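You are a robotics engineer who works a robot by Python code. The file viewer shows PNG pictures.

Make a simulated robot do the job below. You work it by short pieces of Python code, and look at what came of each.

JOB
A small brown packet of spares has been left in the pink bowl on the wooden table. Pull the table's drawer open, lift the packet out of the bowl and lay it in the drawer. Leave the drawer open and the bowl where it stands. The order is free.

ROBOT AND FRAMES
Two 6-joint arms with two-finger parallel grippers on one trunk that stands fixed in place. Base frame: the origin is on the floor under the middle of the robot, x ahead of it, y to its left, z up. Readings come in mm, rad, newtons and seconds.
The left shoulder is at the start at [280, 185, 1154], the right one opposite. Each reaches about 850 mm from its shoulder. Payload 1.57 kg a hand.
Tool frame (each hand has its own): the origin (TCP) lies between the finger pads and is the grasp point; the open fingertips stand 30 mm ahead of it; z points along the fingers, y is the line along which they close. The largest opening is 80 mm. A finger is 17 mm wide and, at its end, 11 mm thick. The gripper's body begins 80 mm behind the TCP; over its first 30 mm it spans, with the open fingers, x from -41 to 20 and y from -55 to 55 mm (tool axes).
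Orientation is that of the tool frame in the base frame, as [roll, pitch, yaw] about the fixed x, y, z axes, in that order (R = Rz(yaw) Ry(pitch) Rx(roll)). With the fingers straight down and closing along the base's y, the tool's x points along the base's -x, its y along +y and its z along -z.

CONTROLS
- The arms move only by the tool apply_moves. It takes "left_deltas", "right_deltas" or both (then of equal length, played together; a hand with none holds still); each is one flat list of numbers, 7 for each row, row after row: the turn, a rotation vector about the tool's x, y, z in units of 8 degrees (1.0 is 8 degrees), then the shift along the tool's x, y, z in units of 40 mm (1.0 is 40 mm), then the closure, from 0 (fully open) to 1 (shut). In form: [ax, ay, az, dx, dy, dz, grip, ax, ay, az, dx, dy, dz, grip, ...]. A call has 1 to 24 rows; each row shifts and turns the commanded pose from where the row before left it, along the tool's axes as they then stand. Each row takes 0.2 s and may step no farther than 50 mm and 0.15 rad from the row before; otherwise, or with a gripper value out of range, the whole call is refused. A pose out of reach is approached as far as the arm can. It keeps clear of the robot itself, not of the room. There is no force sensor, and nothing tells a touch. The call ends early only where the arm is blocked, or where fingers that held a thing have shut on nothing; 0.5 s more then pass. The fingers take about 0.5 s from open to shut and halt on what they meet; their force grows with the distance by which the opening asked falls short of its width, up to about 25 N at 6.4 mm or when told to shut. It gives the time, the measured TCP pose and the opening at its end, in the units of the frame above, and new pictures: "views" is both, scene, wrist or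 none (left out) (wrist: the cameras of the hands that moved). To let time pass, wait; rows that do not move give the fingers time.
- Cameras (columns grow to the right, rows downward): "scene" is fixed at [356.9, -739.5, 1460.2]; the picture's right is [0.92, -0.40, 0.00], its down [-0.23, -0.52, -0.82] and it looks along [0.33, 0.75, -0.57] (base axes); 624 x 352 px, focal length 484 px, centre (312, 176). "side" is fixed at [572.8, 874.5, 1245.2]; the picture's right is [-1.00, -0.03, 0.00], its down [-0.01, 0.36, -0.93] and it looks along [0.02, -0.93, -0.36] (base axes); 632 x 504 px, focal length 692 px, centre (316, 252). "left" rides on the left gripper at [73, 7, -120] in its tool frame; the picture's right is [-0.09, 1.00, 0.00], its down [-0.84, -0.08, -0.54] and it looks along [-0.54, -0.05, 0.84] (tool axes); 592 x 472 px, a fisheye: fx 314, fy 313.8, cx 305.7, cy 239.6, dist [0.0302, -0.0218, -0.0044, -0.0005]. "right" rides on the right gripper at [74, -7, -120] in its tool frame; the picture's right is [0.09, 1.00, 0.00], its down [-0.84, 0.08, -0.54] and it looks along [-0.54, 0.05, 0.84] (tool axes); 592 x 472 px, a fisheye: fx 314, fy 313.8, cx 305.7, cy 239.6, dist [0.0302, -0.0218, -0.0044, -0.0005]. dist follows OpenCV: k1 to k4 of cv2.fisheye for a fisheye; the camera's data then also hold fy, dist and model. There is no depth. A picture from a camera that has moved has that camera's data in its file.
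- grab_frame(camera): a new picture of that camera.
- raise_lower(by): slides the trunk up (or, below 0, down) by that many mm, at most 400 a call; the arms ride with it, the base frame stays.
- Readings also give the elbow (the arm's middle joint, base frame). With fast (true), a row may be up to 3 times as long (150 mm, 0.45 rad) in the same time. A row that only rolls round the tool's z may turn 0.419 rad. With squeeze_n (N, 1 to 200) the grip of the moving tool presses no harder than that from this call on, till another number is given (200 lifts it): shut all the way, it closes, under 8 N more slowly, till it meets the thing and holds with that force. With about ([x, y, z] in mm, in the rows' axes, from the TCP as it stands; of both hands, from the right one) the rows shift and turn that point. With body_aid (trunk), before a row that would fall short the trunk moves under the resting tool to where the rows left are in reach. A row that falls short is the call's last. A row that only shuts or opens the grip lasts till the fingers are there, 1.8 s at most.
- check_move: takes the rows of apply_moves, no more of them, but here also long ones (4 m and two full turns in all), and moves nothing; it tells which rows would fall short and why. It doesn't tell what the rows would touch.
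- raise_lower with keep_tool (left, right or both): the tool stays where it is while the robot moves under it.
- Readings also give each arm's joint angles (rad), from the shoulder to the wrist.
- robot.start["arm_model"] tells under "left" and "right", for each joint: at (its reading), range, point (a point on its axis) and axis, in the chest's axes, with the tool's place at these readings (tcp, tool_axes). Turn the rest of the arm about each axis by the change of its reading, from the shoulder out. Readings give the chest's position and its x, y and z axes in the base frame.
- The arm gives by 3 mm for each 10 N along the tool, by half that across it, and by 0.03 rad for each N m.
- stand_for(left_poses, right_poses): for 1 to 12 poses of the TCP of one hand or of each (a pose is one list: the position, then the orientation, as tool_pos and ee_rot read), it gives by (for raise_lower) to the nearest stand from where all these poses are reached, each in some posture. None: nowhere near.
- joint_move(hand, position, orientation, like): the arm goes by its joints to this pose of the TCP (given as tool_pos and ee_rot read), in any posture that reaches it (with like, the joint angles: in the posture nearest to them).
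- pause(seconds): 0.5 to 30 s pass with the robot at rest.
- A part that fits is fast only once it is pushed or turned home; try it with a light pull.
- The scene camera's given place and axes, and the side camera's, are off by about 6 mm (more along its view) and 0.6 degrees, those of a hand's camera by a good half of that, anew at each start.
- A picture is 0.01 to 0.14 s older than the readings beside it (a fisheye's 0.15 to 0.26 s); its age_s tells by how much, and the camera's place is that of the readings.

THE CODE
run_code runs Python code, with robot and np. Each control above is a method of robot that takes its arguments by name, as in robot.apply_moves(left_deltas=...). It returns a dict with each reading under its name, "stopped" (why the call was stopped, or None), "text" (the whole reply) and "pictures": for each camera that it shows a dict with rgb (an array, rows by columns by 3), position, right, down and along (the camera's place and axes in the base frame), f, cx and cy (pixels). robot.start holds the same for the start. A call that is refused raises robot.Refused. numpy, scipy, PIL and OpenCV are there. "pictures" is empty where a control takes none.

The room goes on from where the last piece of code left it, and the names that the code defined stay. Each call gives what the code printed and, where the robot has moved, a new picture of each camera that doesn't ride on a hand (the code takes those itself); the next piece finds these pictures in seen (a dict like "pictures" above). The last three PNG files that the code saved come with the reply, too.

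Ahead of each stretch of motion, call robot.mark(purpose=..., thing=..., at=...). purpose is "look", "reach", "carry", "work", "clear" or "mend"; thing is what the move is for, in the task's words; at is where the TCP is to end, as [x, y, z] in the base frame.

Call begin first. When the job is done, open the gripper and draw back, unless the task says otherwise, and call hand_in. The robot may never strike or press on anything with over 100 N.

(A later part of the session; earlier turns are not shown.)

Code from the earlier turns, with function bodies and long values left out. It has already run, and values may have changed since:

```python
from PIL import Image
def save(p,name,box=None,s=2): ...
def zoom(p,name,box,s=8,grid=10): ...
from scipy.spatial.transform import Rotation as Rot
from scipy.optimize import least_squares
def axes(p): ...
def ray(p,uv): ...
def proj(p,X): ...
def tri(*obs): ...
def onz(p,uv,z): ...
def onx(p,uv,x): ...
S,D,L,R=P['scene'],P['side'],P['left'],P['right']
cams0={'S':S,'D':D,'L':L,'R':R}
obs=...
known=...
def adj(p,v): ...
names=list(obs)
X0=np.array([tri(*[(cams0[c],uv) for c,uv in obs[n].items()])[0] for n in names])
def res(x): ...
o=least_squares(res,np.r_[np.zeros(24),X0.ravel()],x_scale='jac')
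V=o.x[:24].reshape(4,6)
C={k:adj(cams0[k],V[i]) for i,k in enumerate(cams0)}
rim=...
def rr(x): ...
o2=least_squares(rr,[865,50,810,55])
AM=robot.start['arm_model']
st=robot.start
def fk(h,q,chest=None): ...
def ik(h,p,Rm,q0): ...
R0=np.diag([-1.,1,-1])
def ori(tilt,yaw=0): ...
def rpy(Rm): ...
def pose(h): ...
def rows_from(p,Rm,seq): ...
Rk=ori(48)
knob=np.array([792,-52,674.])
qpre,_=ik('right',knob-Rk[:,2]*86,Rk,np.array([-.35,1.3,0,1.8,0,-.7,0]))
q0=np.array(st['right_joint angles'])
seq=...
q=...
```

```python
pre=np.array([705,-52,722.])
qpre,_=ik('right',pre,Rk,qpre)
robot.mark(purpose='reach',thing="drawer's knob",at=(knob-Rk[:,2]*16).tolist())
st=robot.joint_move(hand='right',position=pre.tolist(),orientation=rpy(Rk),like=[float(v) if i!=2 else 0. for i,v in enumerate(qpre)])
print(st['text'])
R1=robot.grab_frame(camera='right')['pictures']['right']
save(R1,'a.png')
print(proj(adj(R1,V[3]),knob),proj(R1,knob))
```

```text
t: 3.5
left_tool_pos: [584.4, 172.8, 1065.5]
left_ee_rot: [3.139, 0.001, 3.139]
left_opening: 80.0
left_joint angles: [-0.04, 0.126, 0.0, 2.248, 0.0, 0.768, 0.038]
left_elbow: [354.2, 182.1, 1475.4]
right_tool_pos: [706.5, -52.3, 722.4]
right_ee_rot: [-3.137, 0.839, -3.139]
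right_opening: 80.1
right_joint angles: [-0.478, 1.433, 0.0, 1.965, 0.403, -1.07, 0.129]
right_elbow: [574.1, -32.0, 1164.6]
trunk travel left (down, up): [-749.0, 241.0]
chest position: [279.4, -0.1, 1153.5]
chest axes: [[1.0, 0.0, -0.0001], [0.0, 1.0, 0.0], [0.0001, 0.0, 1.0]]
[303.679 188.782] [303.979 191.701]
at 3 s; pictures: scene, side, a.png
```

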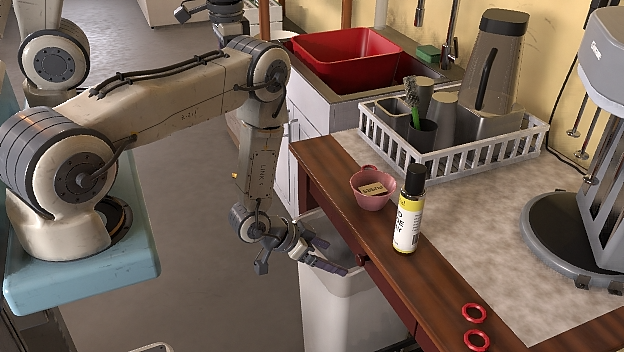

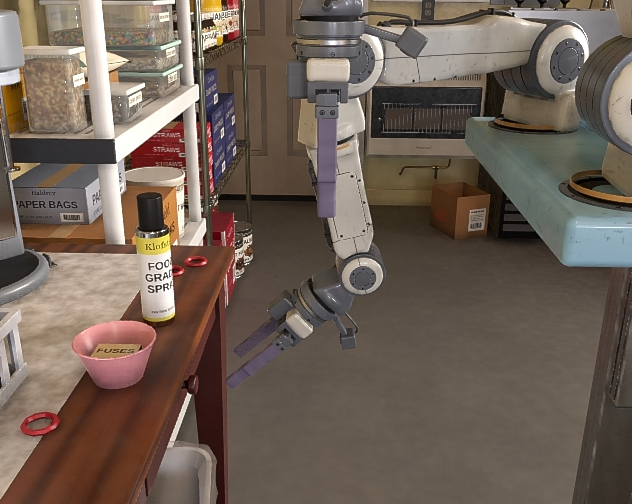

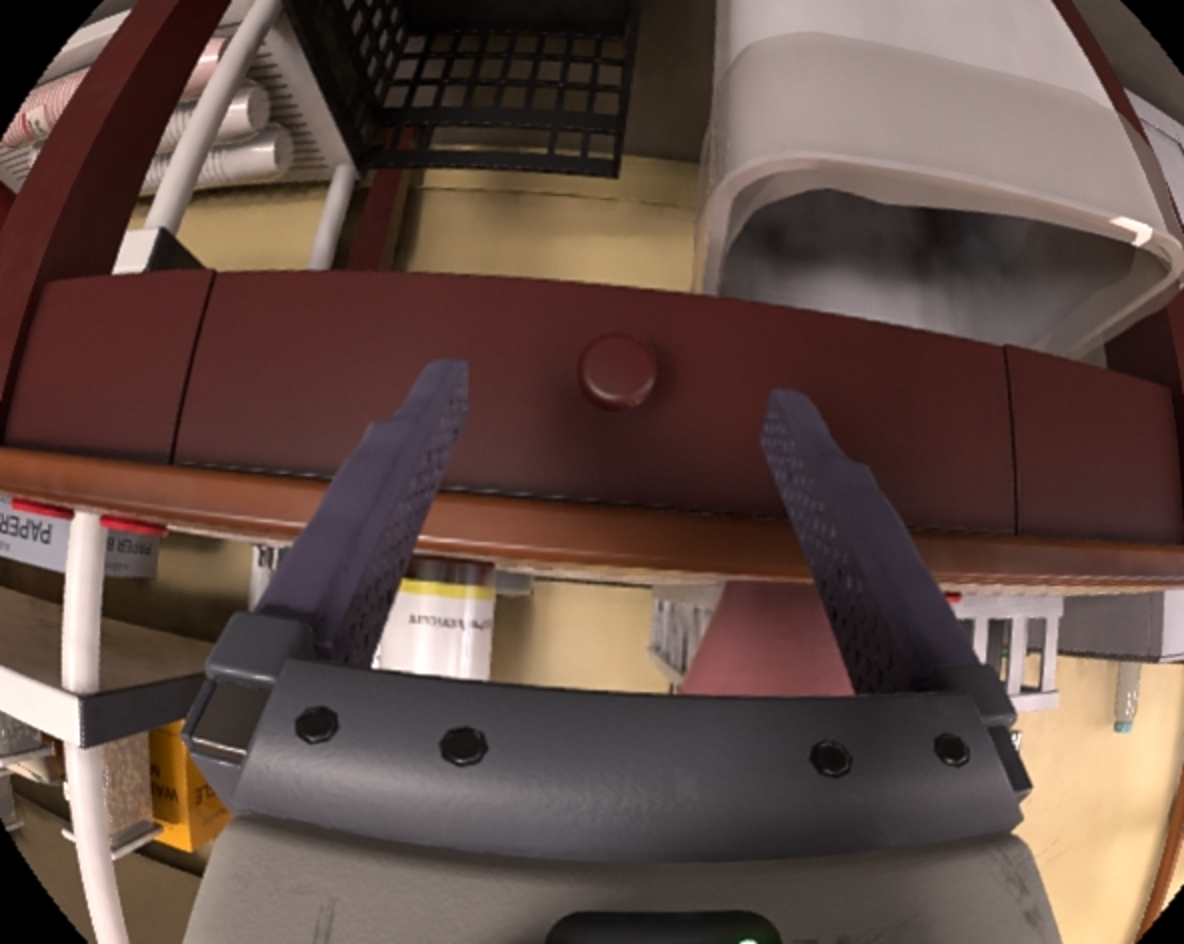

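```python
def bundle(views,obs,known,extra=None):
    ci={'S':0,'D':1,'L':2,'R':3}
    names=list(obs);X0=np.array([tri(*[(views[c],uv) for c,uv in obs[n].items()])[0] for n in names])
    def res(x):
        V=x[:24].reshape(4,6);X=x[24:].reshape(-1,3);C={k:adj(views[k],V[ci[k[0]]]) for k in views}
        r=[]
        for n,Xi in zip(names,X):
            for c,uv in obs[n].items(): r+=list((proj(C[c],Xi)-uv)/.6)
        for c,Xi,uv in known: r+=list((proj(C[c],np.array(Xi))-uv)/(.8 if c[0] in 'SD' else 1.5))
        for i in range(4):
            s=1 if i<2 else .55
            r+=list(V[i,:3]/(.008*s))+list(V[i,3:]/(5*s))
        z={n:X[i,2] for i,n in enumerate(names)}
        r+=[z['r2']-z['r3'],(z['r1']-z['r3']-1)/2,z['mat-']-z['mat+'],z['gap-']-z['gap+']]
        return np.array(r)
    o=least_squares(res,np.r_[np.zeros(24),X0.ravel()],x_scale='jac')
    V=o.x[:24].reshape(4,6);print(V,o.cost)
    X=dict(zip(names,o.x[24:].reshape(-1,3)))
    for n in X:print(n,X[n])
    return V,X
views=dict(cams0,R1=R1)
obs['knob']['R1']=(308.7,185.5);obs['gap-']['R1']=(106.7,135.3);obs['gap+']['R1']=(502,172.2)
pr,Rr=pose('right')
pl,Rl=np.array(robot.start['left_tool_pos']),Rot.from_euler('xyz',robot.start['left_ee_rot']).as_matrix()
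print(proj(R1,np.array([pr+Rr@[8.5,-40,30],pr+Rr@[8.5,40,30]])),proj(L,np.array([pl+Rl@[8.5,-40,30],pl+Rl@[8.5,40,30]])))
known2=known+[('R1',pr+Rr@[8.5,-40,30],(233.3,180.3)),('R1',pr+Rr@[8.5,40,30],(386,194.3)),('L',pl+Rl@[8.5,-40,30],(231,199.5)),('L',pl+Rl@[8.5,40,30],(378,186))]
V,X=bundle(views,obs,known2)
zoom(R1,'a.png',(200,150,420,240),6);zoom(L,'b.png',(200,160,420,250),6)
```

```text
[[231.96  185.428]
 [381.441 198.202]] [[230.121 196.465]
 [380.628 183.944]]
[[-0.004  0.01  -0.01   1.655 -5.816 -1.896]
 [ 0.002 -0.002 -0.006 -2.447 -1.655 -3.216]
 [ 0.002  0.     0.001  0.541 -0.163 -5.132]
 [-0.003  0.004 -0.002 -2.188  1.576  2.535]] 21.13666059002645
knob [792.748 -49.994 671.329]
p-+ [841.52   68.623 785.015]
p++ [900.72   69.26  784.008]
p+- [902.622  29.001 783.002]
p-- [842.582  27.866 782.43 ]
r1 [932.998 169.375 747.454]
r2 [ 881.451 -321.498  748.064]
r3 [ 846.246 -371.696  748.106]
cap [ 855.738 -121.152  953.504]
mat- [ 923.04  -417.107  742.627]
mat+ [922.334 386.733 742.662]
gap- [ 817.474 -249.838  622.023]
gap+ [817.393 146.638 622.615]
at 3 s; pictures: a.png, b.png
```

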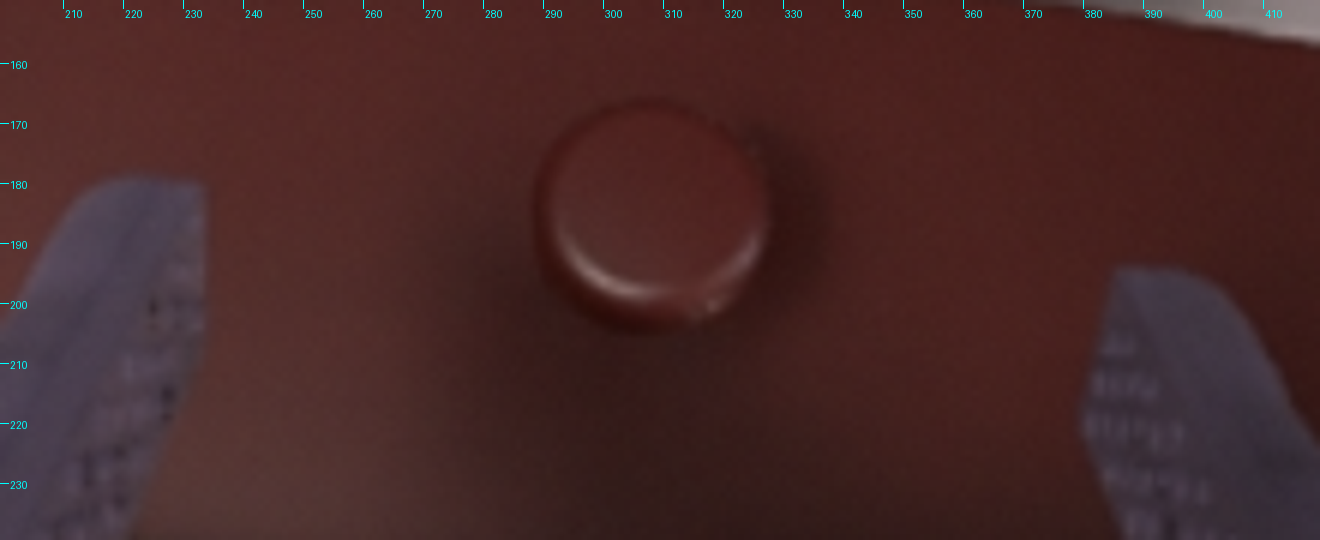

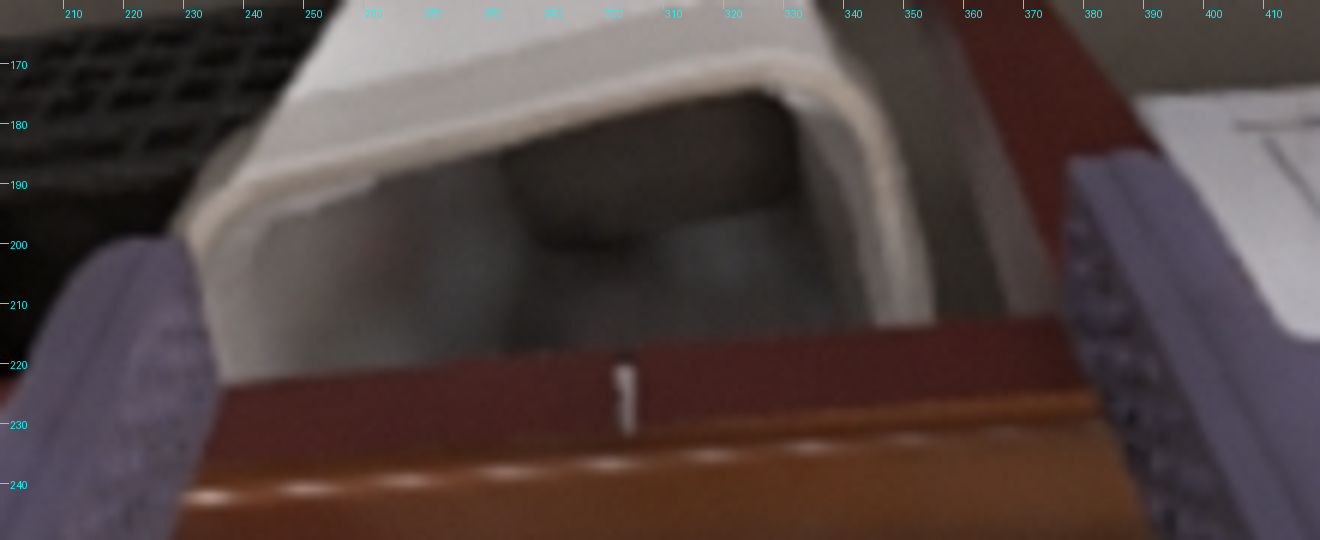

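```python
from scipy.interpolate import PchipInterpolator
from scipy.spatial.transform import Slerp
def ease(n,a=.3):
    t=np.linspace(0,1,401);v=np.clip(np.minimum(t,1-t)/a,0,1)*.8+.2;s=np.r_[0,np.cumsum((v[1:]+v[:-1]))];s/=s[-1]
    return np.interp(np.linspace(0,1,n+1)[1:],t,s)
def bez(pts,n):
    pts=np.array(pts,float);t=np.linspace(0,1,300)[:,None,None];c=np.repeat(pts[None],300,0)
    while c.shape[1]>1:c=c[:,:-1]*(1-t)+c[:,1:]*t
    c=c[:,0];l=np.r_[0,np.cumsum(np.linalg.norm(np.diff(c,axis=0),axis=1))];s=ease(n)
    return np.array([np.interp(s*l[-1],l,c[:,i]) for i in range(3)]).T,s
def path(h,via,R1_,g0,g1,n):
    p,Rm=pose(h);c,s=bez([p]+list(via),n);sl=Slerp([0,1],Rot.from_matrix([Rm,R1_]))
    return [(c[i],sl(min(s[i],1)).as_matrix(),g0+(g1-g0)*s[i]) for i in range(n)]
def go(views_='wrist',squeeze=None,**seqs):
    global st
    kw={h+'_deltas':rows_from(*pose(h),s) for h,s in seqs.items()}
    if squeeze: kw['squeeze_n']=squeeze
    if views_: kw['views']=views_
    st=robot.apply_moves(**kw);print(st['stopped']);print(st['text']);return st['pictures']
knob=np.array([793,-50.5,671.]);gp=knob-Rk[:,2]*15
seq=path('right',[gp-Rk[:,2]*35,gp],Rk,0,.3,6)+[(gp,Rk,1)]
robot.mark(purpose='reach',thing="drawer's knob",at=gp.tolist())
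pic=go(right=seq)
save(pic['right'],'a.png')
D2=robot.grab_frame(camera='side')['pictures']['side'];zoom(D2,'b.png',(150,300,290,420),7)
S2=robot.grab_frame(camera='scene')['pictures']['scene'];zoom(S2,'c.png',(300,200,400,290),9)
```

```text
None
t: 5.5
left_tool_pos: [584.4, 172.8, 1065.6]
left_ee_rot: [3.139, 0.001, 3.139]
left_opening: 80.0
left_joint angles: [-0.04, 0.126, 0.0, 2.248, 0.0, 0.768, 0.038]
left_elbow: [359.4, 180.9, 1474.1]
right_tool_pos: [779.0, -50.8, 680.6]
right_ee_rot: [3.137, 0.836, 3.138]
right_opening: 29.7
right_joint angles: [-0.382, 1.553, 0.0, 1.606, 0.374, -0.852, 0.014]
right_elbow: [581.7, -63.7, 1127.9]
right joints allow a turn about the tool's z of: [2.967, -2.967]
trunk travel left (down, up): [-749.0, 241.0]
chest position: [279.4, -0.1, 1153.5]
chest axes: [[1.0, 0.0, -0.0001], [0.0, 1.0, 0.0], [0.0001, 0.0, 1.0]]
at 6 s; pictures: scene, side, a.png, b.png, c.png
```

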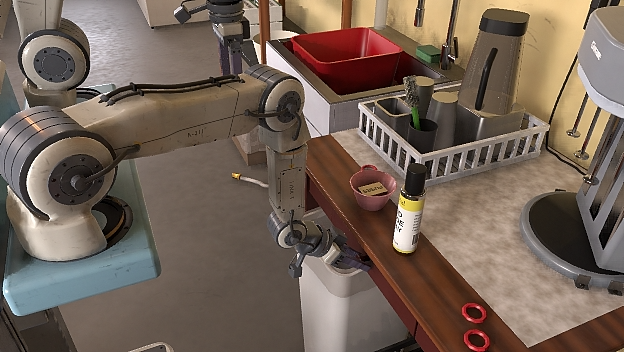

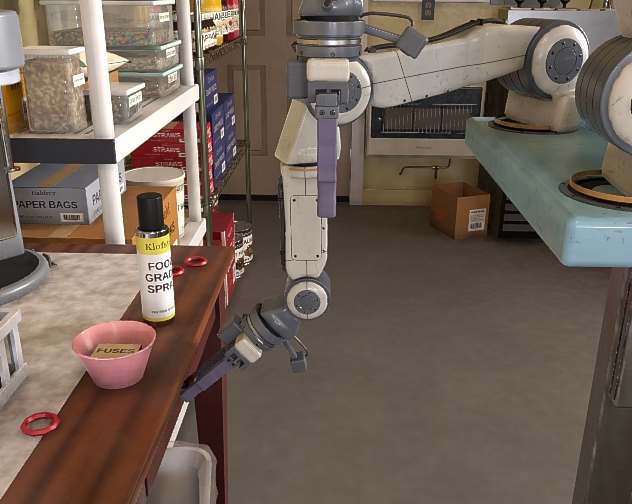

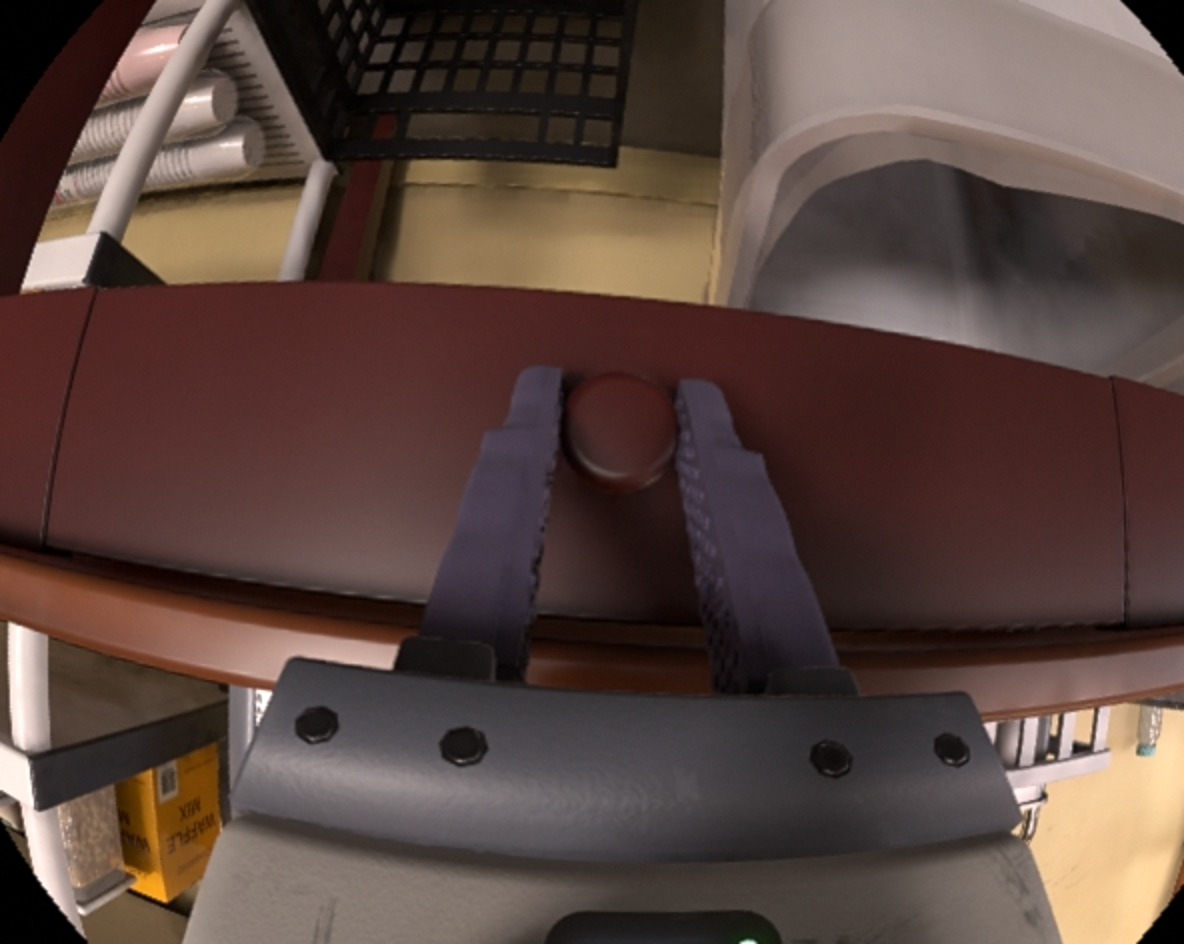

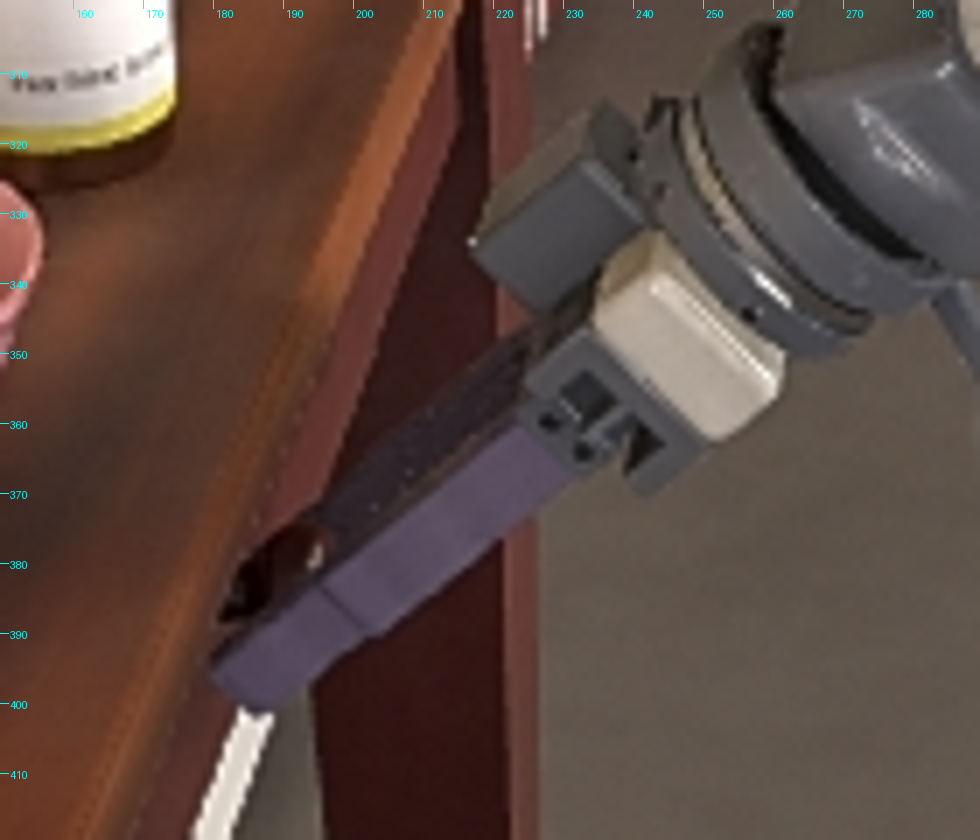

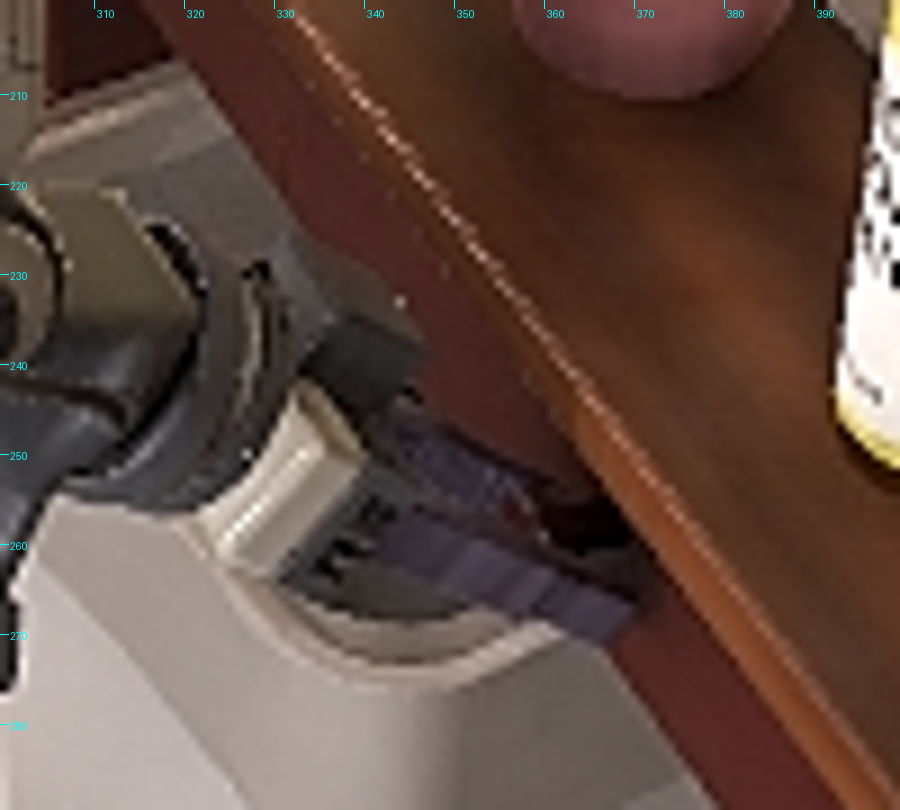

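```python
p,Rm=pose('right');n=12
sr=path('right',[p-[190,0,0]],Rm,1,1,n)
Rp=ori(6)
sl=path('left',[(700,170,1050),(785,105,985)],Rp,0,0,n)
c=robot.check_move(right_deltas=rows_from(*pose('right'),sr),left_deltas=rows_from(*pose('left'),sl))['text'];print(c)
if 'every row' in c:
    robot.mark(purpose='work',thing="table's drawer",at=(p-[190,0,0]).tolist())
    pic=go(right=sr,left=sl);L1=pic['left']
    save(pic['right'],'a.png');save(L1,'b.png')
```

```text
every row is in reach
None
t: 8.6
left_tool_pos: [784.4, 106.2, 984.2]
left_ee_rot: [-3.14, 0.101, -3.14]
left_opening: 80.0
left_joint angles: [-0.161, 0.731, 0.0, 1.562, -0.017, 0.749, 0.175]
left_elbow: [522.0, 145.9, 1374.5]
right_tool_pos: [591.3, -49.7, 681.0]
right_ee_rot: [3.133, 0.836, 3.132]
right_opening: 29.7
right_joint angles: [-0.749, 1.639, 0.0, 2.075, 0.552, -1.3, 0.4]
right_elbow: [518.1, 37.6, 1097.1]
left joints allow a turn about the tool's z of: [3.142, -2.793]
right joints allow a turn about the tool's z of: [2.618, -3.316]
trunk travel left (down, up): [-749.0, 241.0]
chest position: [279.5, -0.1, 1153.5]
chest axes: [[1.0, 0.0, -0.0002], [0.0, 1.0, 0.0], [0.0002, 0.0, 1.0]]
at 9 s; pictures: scene, side, a.png, b.png
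```

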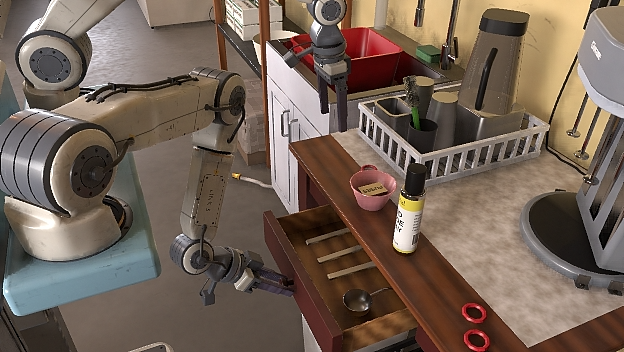

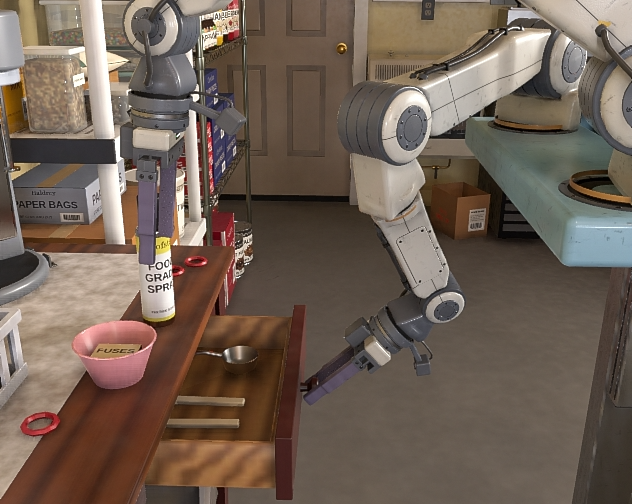

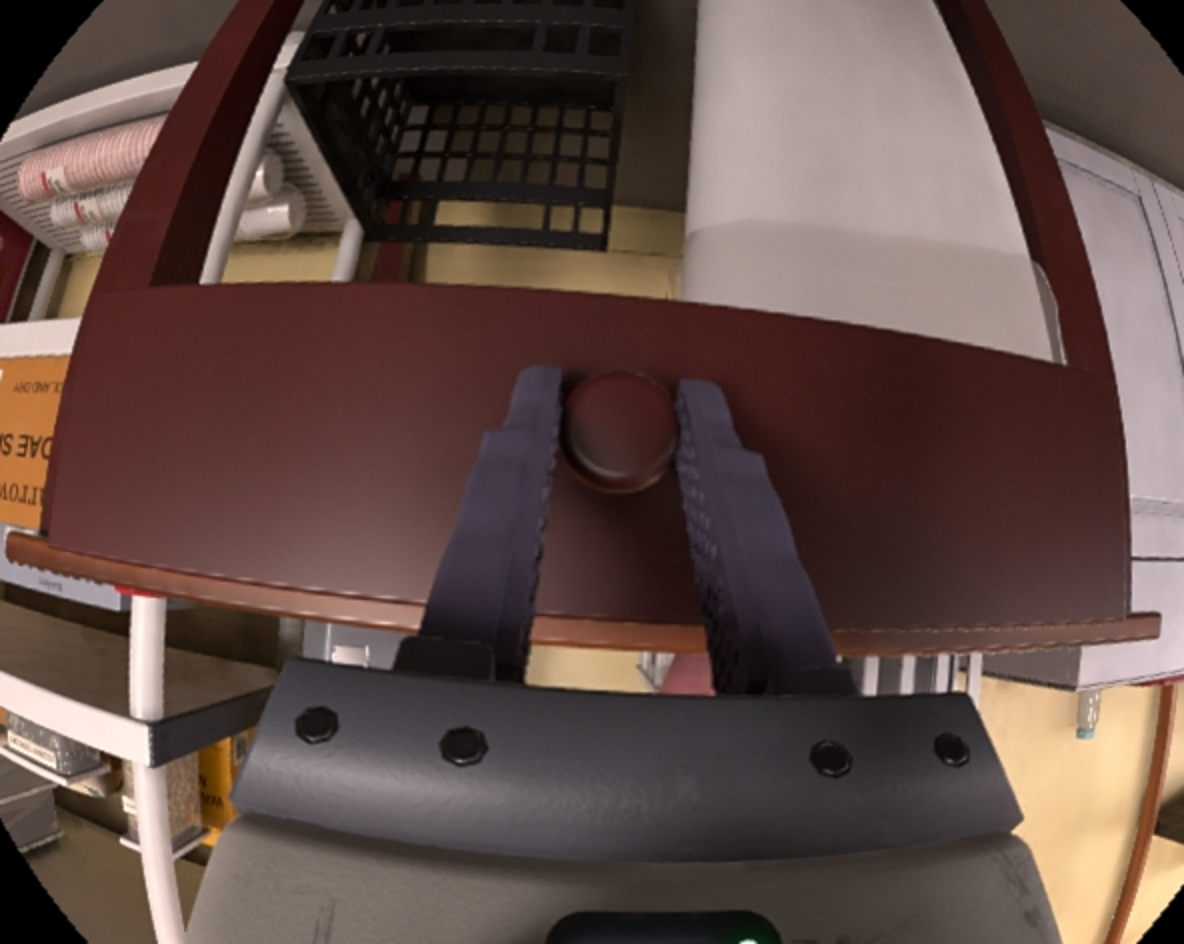

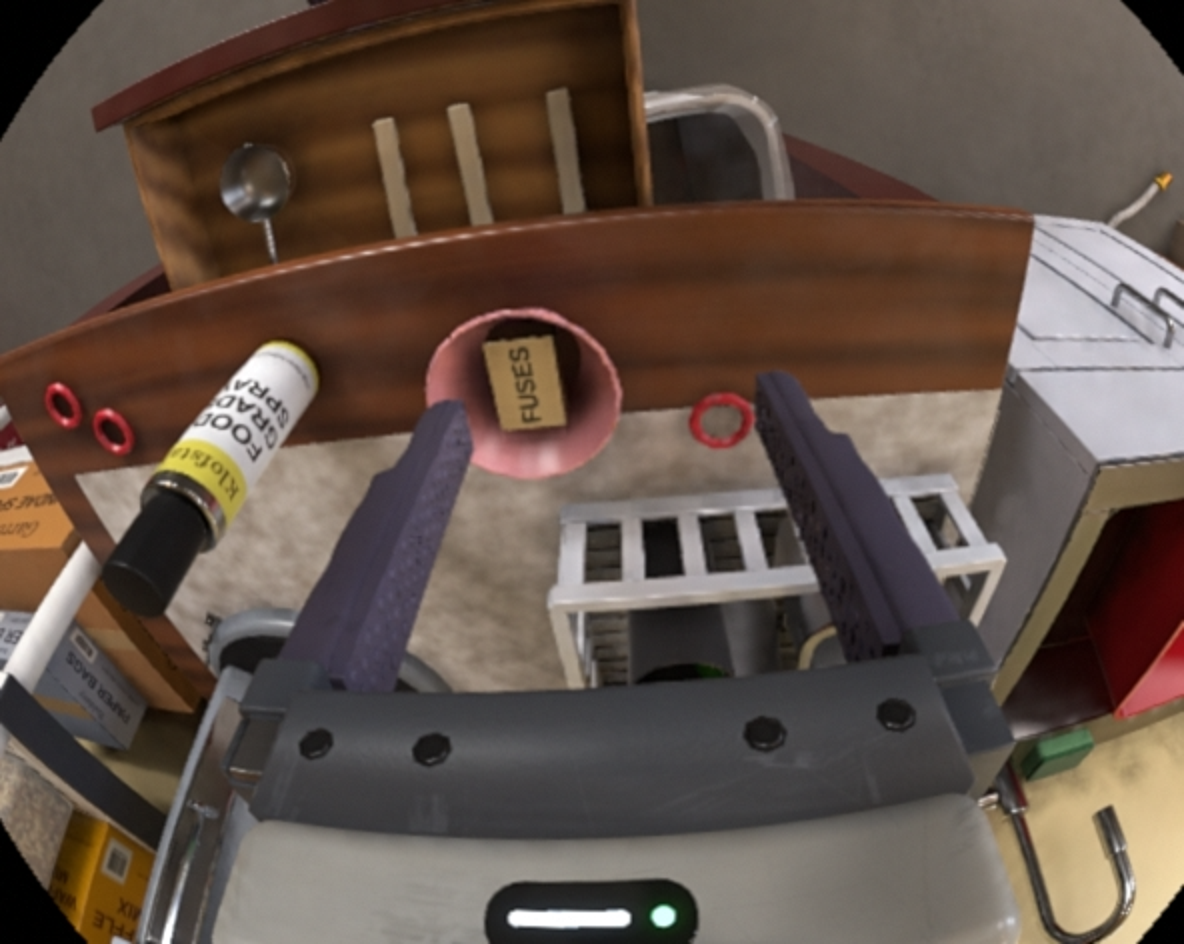

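```python
S3,D3=seen['scene'],seen['side']
zoom(L1,'a.png',(20,0,400,260),4,20)
zoom(S3,'b.png',(255,195,425,352),6)
zoom(D3,'c.png',(130,295,320,504),5)
```

```text
at 9 s; pictures: a.png, b.png, c.png
```

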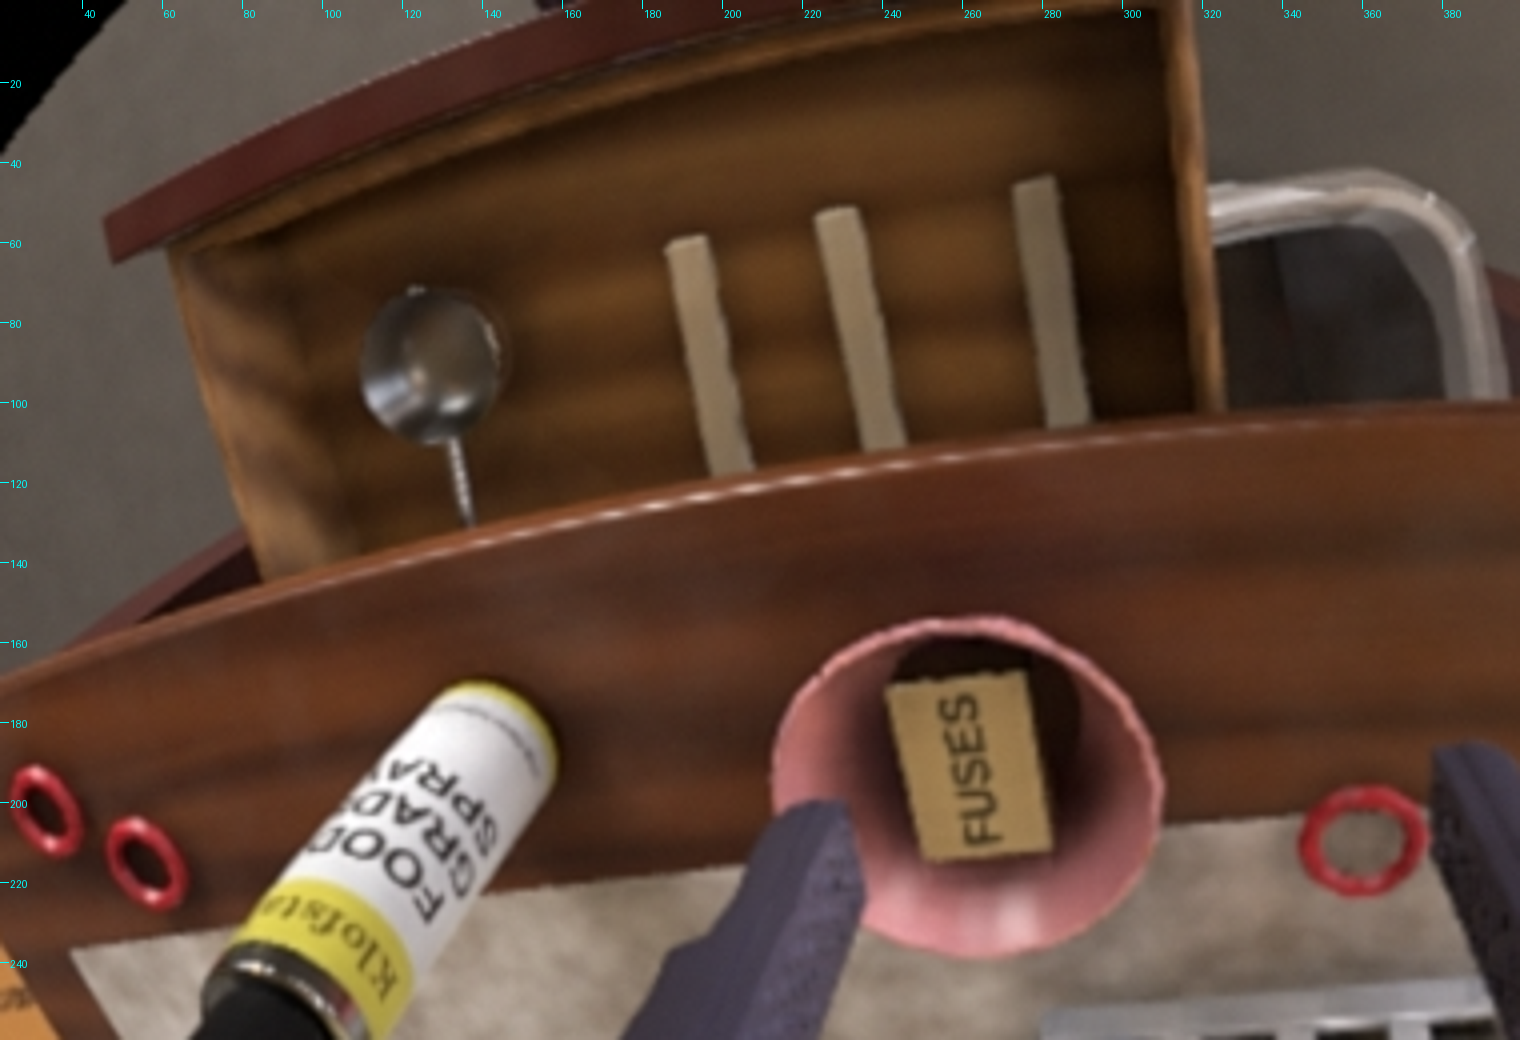

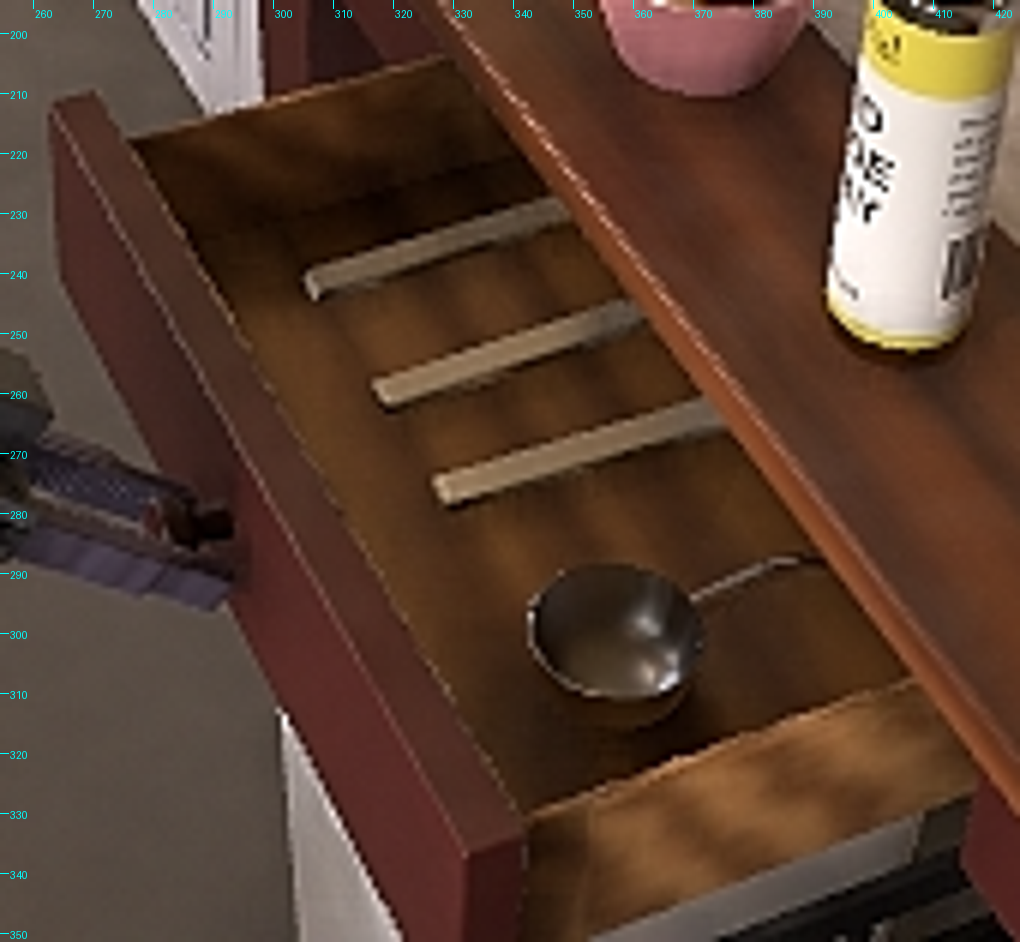

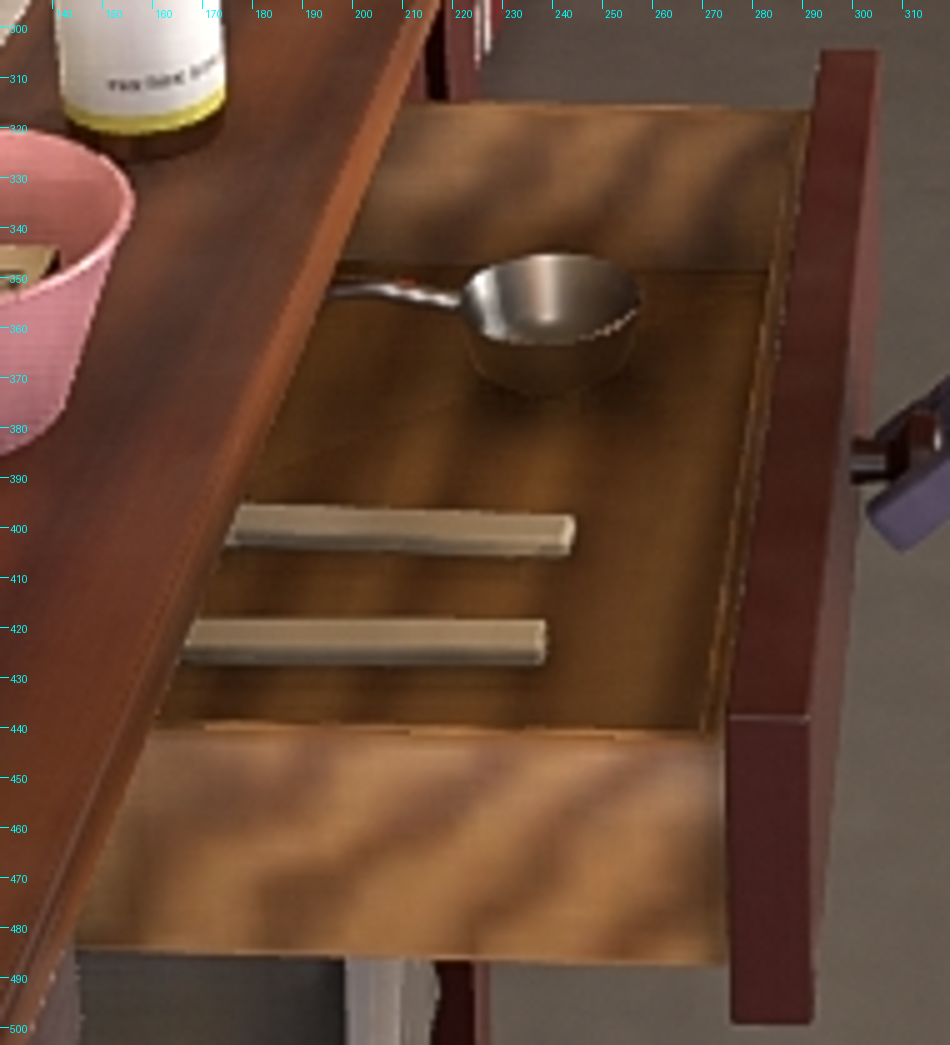

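```python
zoom(L1,'a.png',(205,145,385,250),8,10)
```

```text
at 9 s; pictures: a.png
```

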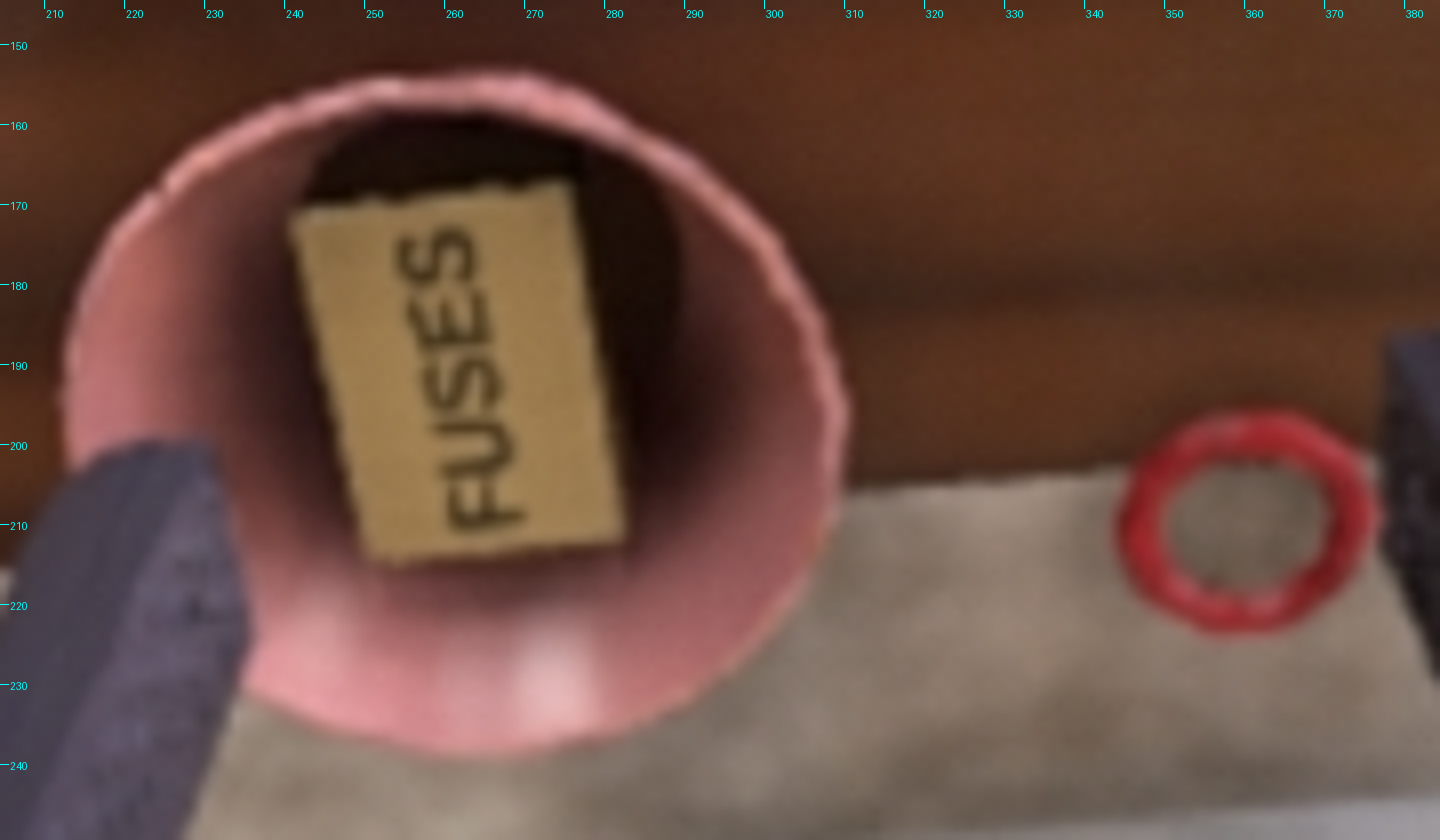

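```python
views['L1']=L1
for k,uv in {'p--':(240.8,170.8),'p-+':(275.7,166.8),'p++':(282.8,212),'p+-':(250.3,215),'r1':(360.4,209.6),'r2':(56,215.2),'r3':(30.8,202),'mat-':(37,237),'cap':(68,288)}.items(): obs[k]['L1']=uv
obs['st1']={'L1':(191,59.3),'S':(327.8,275.2),'D':(243.3,400.2)}
obs['st2']={'L1':(228.3,52),'S':(317.8,259.3),'D':(238.3,421.5)}
obs['st3']={'L1':(278,44.3),'S':(306,241.5)}
obs['scoop']={'L1':(127.5,90.5),'S':(357,299.6),'D':(239.7,354.2)}
obs['f-o']={'L1':(45,54),'S':(332.3,336.5),'D':(305.2,304.7)}
obs['f-i']={'L1':(47.5,65.5),'S':(342,333.3),'D':(293.5,304.5)}
obs['f+o']={'S':(262.7,211.3),'D':(291.3,438)}
V,X=bundle(views,obs,known2)
ci={'S':0,'D':1,'L':2,'R':3};C={k:adj(views[k],V[ci[k[0]]]) for k in views}
rim['L1']=[(212.3,193),(310.6,197),(265,239),(230,162.5),(300,173),(295,229),(242,234),(218,174)]
o2=least_squares(rr,[865,50,810,55]);print('rim',o2.x,np.round(o2.fun,1))
def ony(p,uv,y):
    o,d=ray(p,uv);return o+d*(y-o[1])/d[1]
w=tri((C['S'],(342.5,331)),(C['D'],(291,316.3)),(C['L1'],(60.5,62)));print('wall top',w)
print('floor',ony(C['D'],(270,348.5),w[0][1]+8),ony(C['D'],(205,347),w[0][1]+8))
print('nearwall',onz(C['D'],(240,441.5),w[0][2]),onz(C['L1'],(321,60),w[0][2]),onz(C['L1'],(313.5,60),w[0][2]))
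y=onz(C['D'],(240,441.5),w[0][2])[1];print(ony(C['D'],(240,486.5),y), ony(C['S'],(320,226.5),y-8))
print('scoop',onz(C['L1'],(145,88),X['scoop'][2]))
for uv in [(111,388.7),(96,383.5),(142,376),(132,384.5)]:print('bowl foot',np.linalg.norm(onz(C['D'],uv,X['mat-'][2]-1)[:2]-o2.x[:2]))
for uv in [(289.5,180),(284,167.5),(245,164)]:print('in floor',np.linalg.norm(onz(C['L1'],uv,X['mat-'][2]+3)[:2]-o2.x[:2]))
im=np.asarray(L1['rgb']).astype(float)[145:245,205:315];im=(np.clip(im/90,0,1)**.7*255).astype(np.uint8);Image.fromarray(im).resize((880,800),Image.BICUBIC).save('a.png')
```

```text
[[-0.005  0.007 -0.01   3.628 -6.051 -0.924]
 [ 0.004 -0.002 -0.01  -2.628 -0.312  2.772]
 [ 0.01   0.     0.001  0.711  2.243 -9.185]
 [-0.     0.004 -0.003 -2.18   2.19   1.365]] 53.46945267903155
knob [790.481 -50.219 671.913]
p-+ [839.221  69.309 784.822]
p++ [899.568  69.548 783.933]
p+- [900.408  28.834 783.089]
p-- [839.977  28.813 783.243]
r1 [929.26  169.718 748.022]
r2 [ 879.516 -321.631  749.112]
r3 [ 844.591 -371.751  748.992]
cap [ 853.218 -118.753  950.   ]
mat- [ 920.56  -416.917  744.198]
mat+ [917.915 383.476 744.258]
gap- [ 815.765 -249.844  622.554]
gap+ [814.539 145.553 623.255]
st1 [712.295 -47.283 647.459]
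st2 [712.588   8.366 646.664]
st3 [712.196  77.86  646.117]
scoop [ 731.516 -150.551  668.807]
f-o [ 626.23  -247.661  719.088]
f-i [ 646.153 -247.882  718.701]
f+o [624.944 145.399 718.686]
rim [869.372  49.816 802.305  54.681] [-0.3  0.1  0.8 -2.5 -2.2 -1.5 -0.6 -1.1 -0.1  0.3  0.1  1.5 -2.5 -0.8
  1.4  1.   1.4  0.2 -0.4 -0.6  0.  -1.2  0.3 -1.3  1.3  1.2  1.4  0.7
  0.4  1.   0.7  1.3]
wall top (array([ 651.328, -233.477,  703.354]), [[-1.4, 0.7], [-0.7, -1.0], [0.6, 0.8]])
floor [ 687.544 -225.477  640.46 ] [ 804.785 -225.477  640.479]
nearwall [691.241 134.432 703.354] [735.101 131.91  703.354] [734.384 122.862 703.354]
[693.399 134.432 632.715] [772.054 126.432 636.182]
scoop [ 735.754 -119.578  668.807]
bowl foot 31.54069055427428
bowl foot 31.606951160940433
bowl foot 32.034416618492116
bowl foot 31.4273360949068
in floor 30.319975896292142
in floor 27.400415406201006
in floor 31.851840687947757
at 9 s; pictures: a.png
```

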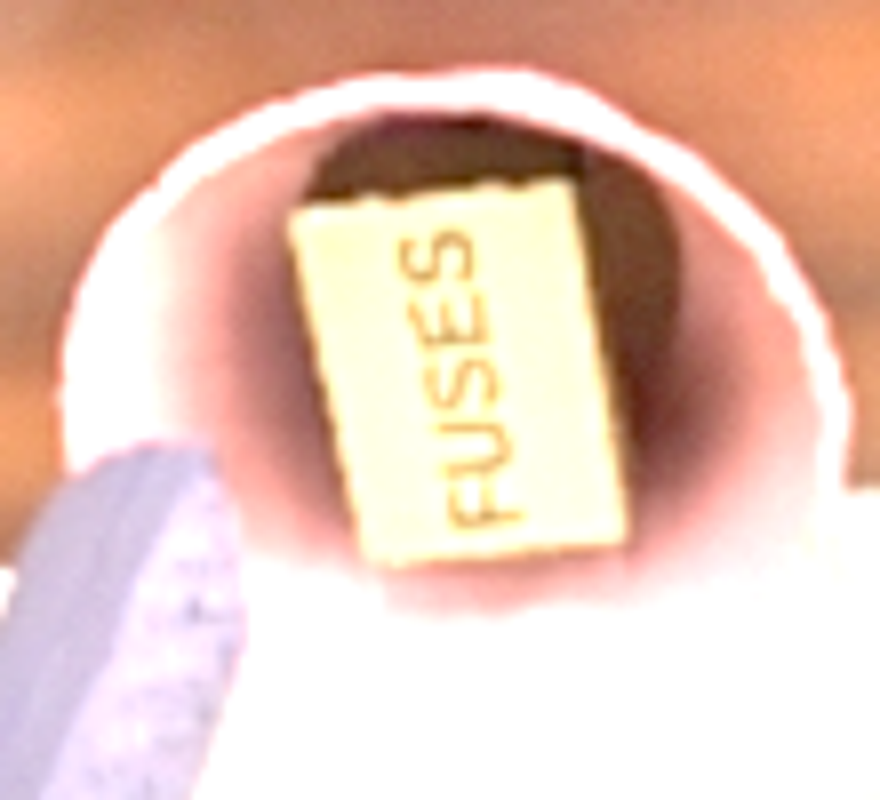

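```python
p,Rm=pose('right')
end=np.array([595,-315,775.])
sr=[(p,Rm,.35)]+path('right',[p+[-55,0,55],(540,-70,760),end],ori(38,-21),.2,0,10)
q=np.array(st['right_joint angles']);kn=np.array([603,-50,671.])
for a,B,g in sr:
    q,e=ik('right',a,B,q);h=40*(1-g)
    F=np.array([a+B@[x,s*(h+t),z] for x in(-8.5,8.5) for s in(-1,1) for t in (0,11) for z in (0,15,30)])
    print(a,q,e,'knob',np.linalg.norm(F-kn,axis=1).min().round(),'xmax',F[:,0].max().round(),'zmin',F[:,2].min().round())
c=robot.check_move(right_deltas=rows_from(p,Rm,sr))['text'];print(c)
```

```text
[591.3 -49.7 681. ] [-0.75   1.637  0.     2.074  0.552 -1.296  0.399] 0.0 knob 27.0 xmax 619.0 zmin 654.0
[581.406 -50.007 691.242] [-0.789  1.611  0.     2.124  0.583 -1.293  0.44 ] 0.0 knob 33.0 xmax 610.0 zmin 664.0
[565.17  -53.831 710.614] [-0.845  1.564  0.     2.214  0.626 -1.289  0.511] 0.0 knob 37.0 xmax 595.0 zmin 683.0
[552.448 -76.123 735.853] [-0.823  1.514  0.     2.342  0.615 -1.329  0.572] 0.0 knob 50.0 xmax 584.0 zmin 708.0
[ 554.089 -115.707  751.254] [-0.643  1.495 -0.     2.435  0.513 -1.421  0.538] 0.0 knob 64.0 xmax 587.0 zmin 723.0
[ 560.924 -157.016  759.712] [-0.396  1.477 -0.     2.485  0.377 -1.491  0.422] 0.0 knob 90.0 xmax 596.0 zmin 731.0
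[ 569.31  -198.537  765.353] [-0.134  1.439 -0.     2.505  0.235 -1.499  0.269] 0.0 knob 124.0 xmax 606.0 zmin 737.0
[ 578.298 -240.109  769.525] [ 0.1    1.382 -0.     2.498  0.112 -1.436  0.128] 0.0 knob 162.0 xmax 617.0 zmin 741.0
[ 586.298 -276.159  772.409] [ 0.266  1.324  0.     2.473  0.033 -1.338  0.038] 0.0 knob 197.0 xmax 626.0 zmin 744.0
[ 591.887 -301.126  774.125] [ 0.361  1.283  0.     2.445 -0.008 -1.257 -0.004] 0.0 knob 221.0 xmax 633.0 zmin 745.0
[ 595. -315.  775.] [ 0.407  1.262  0.     2.426 -0.027 -1.209 -0.022] 0.0 knob 235.0 xmax 637.0 zmin 746.0
every row is in reach
at 9 s; pictures: scene, side
```

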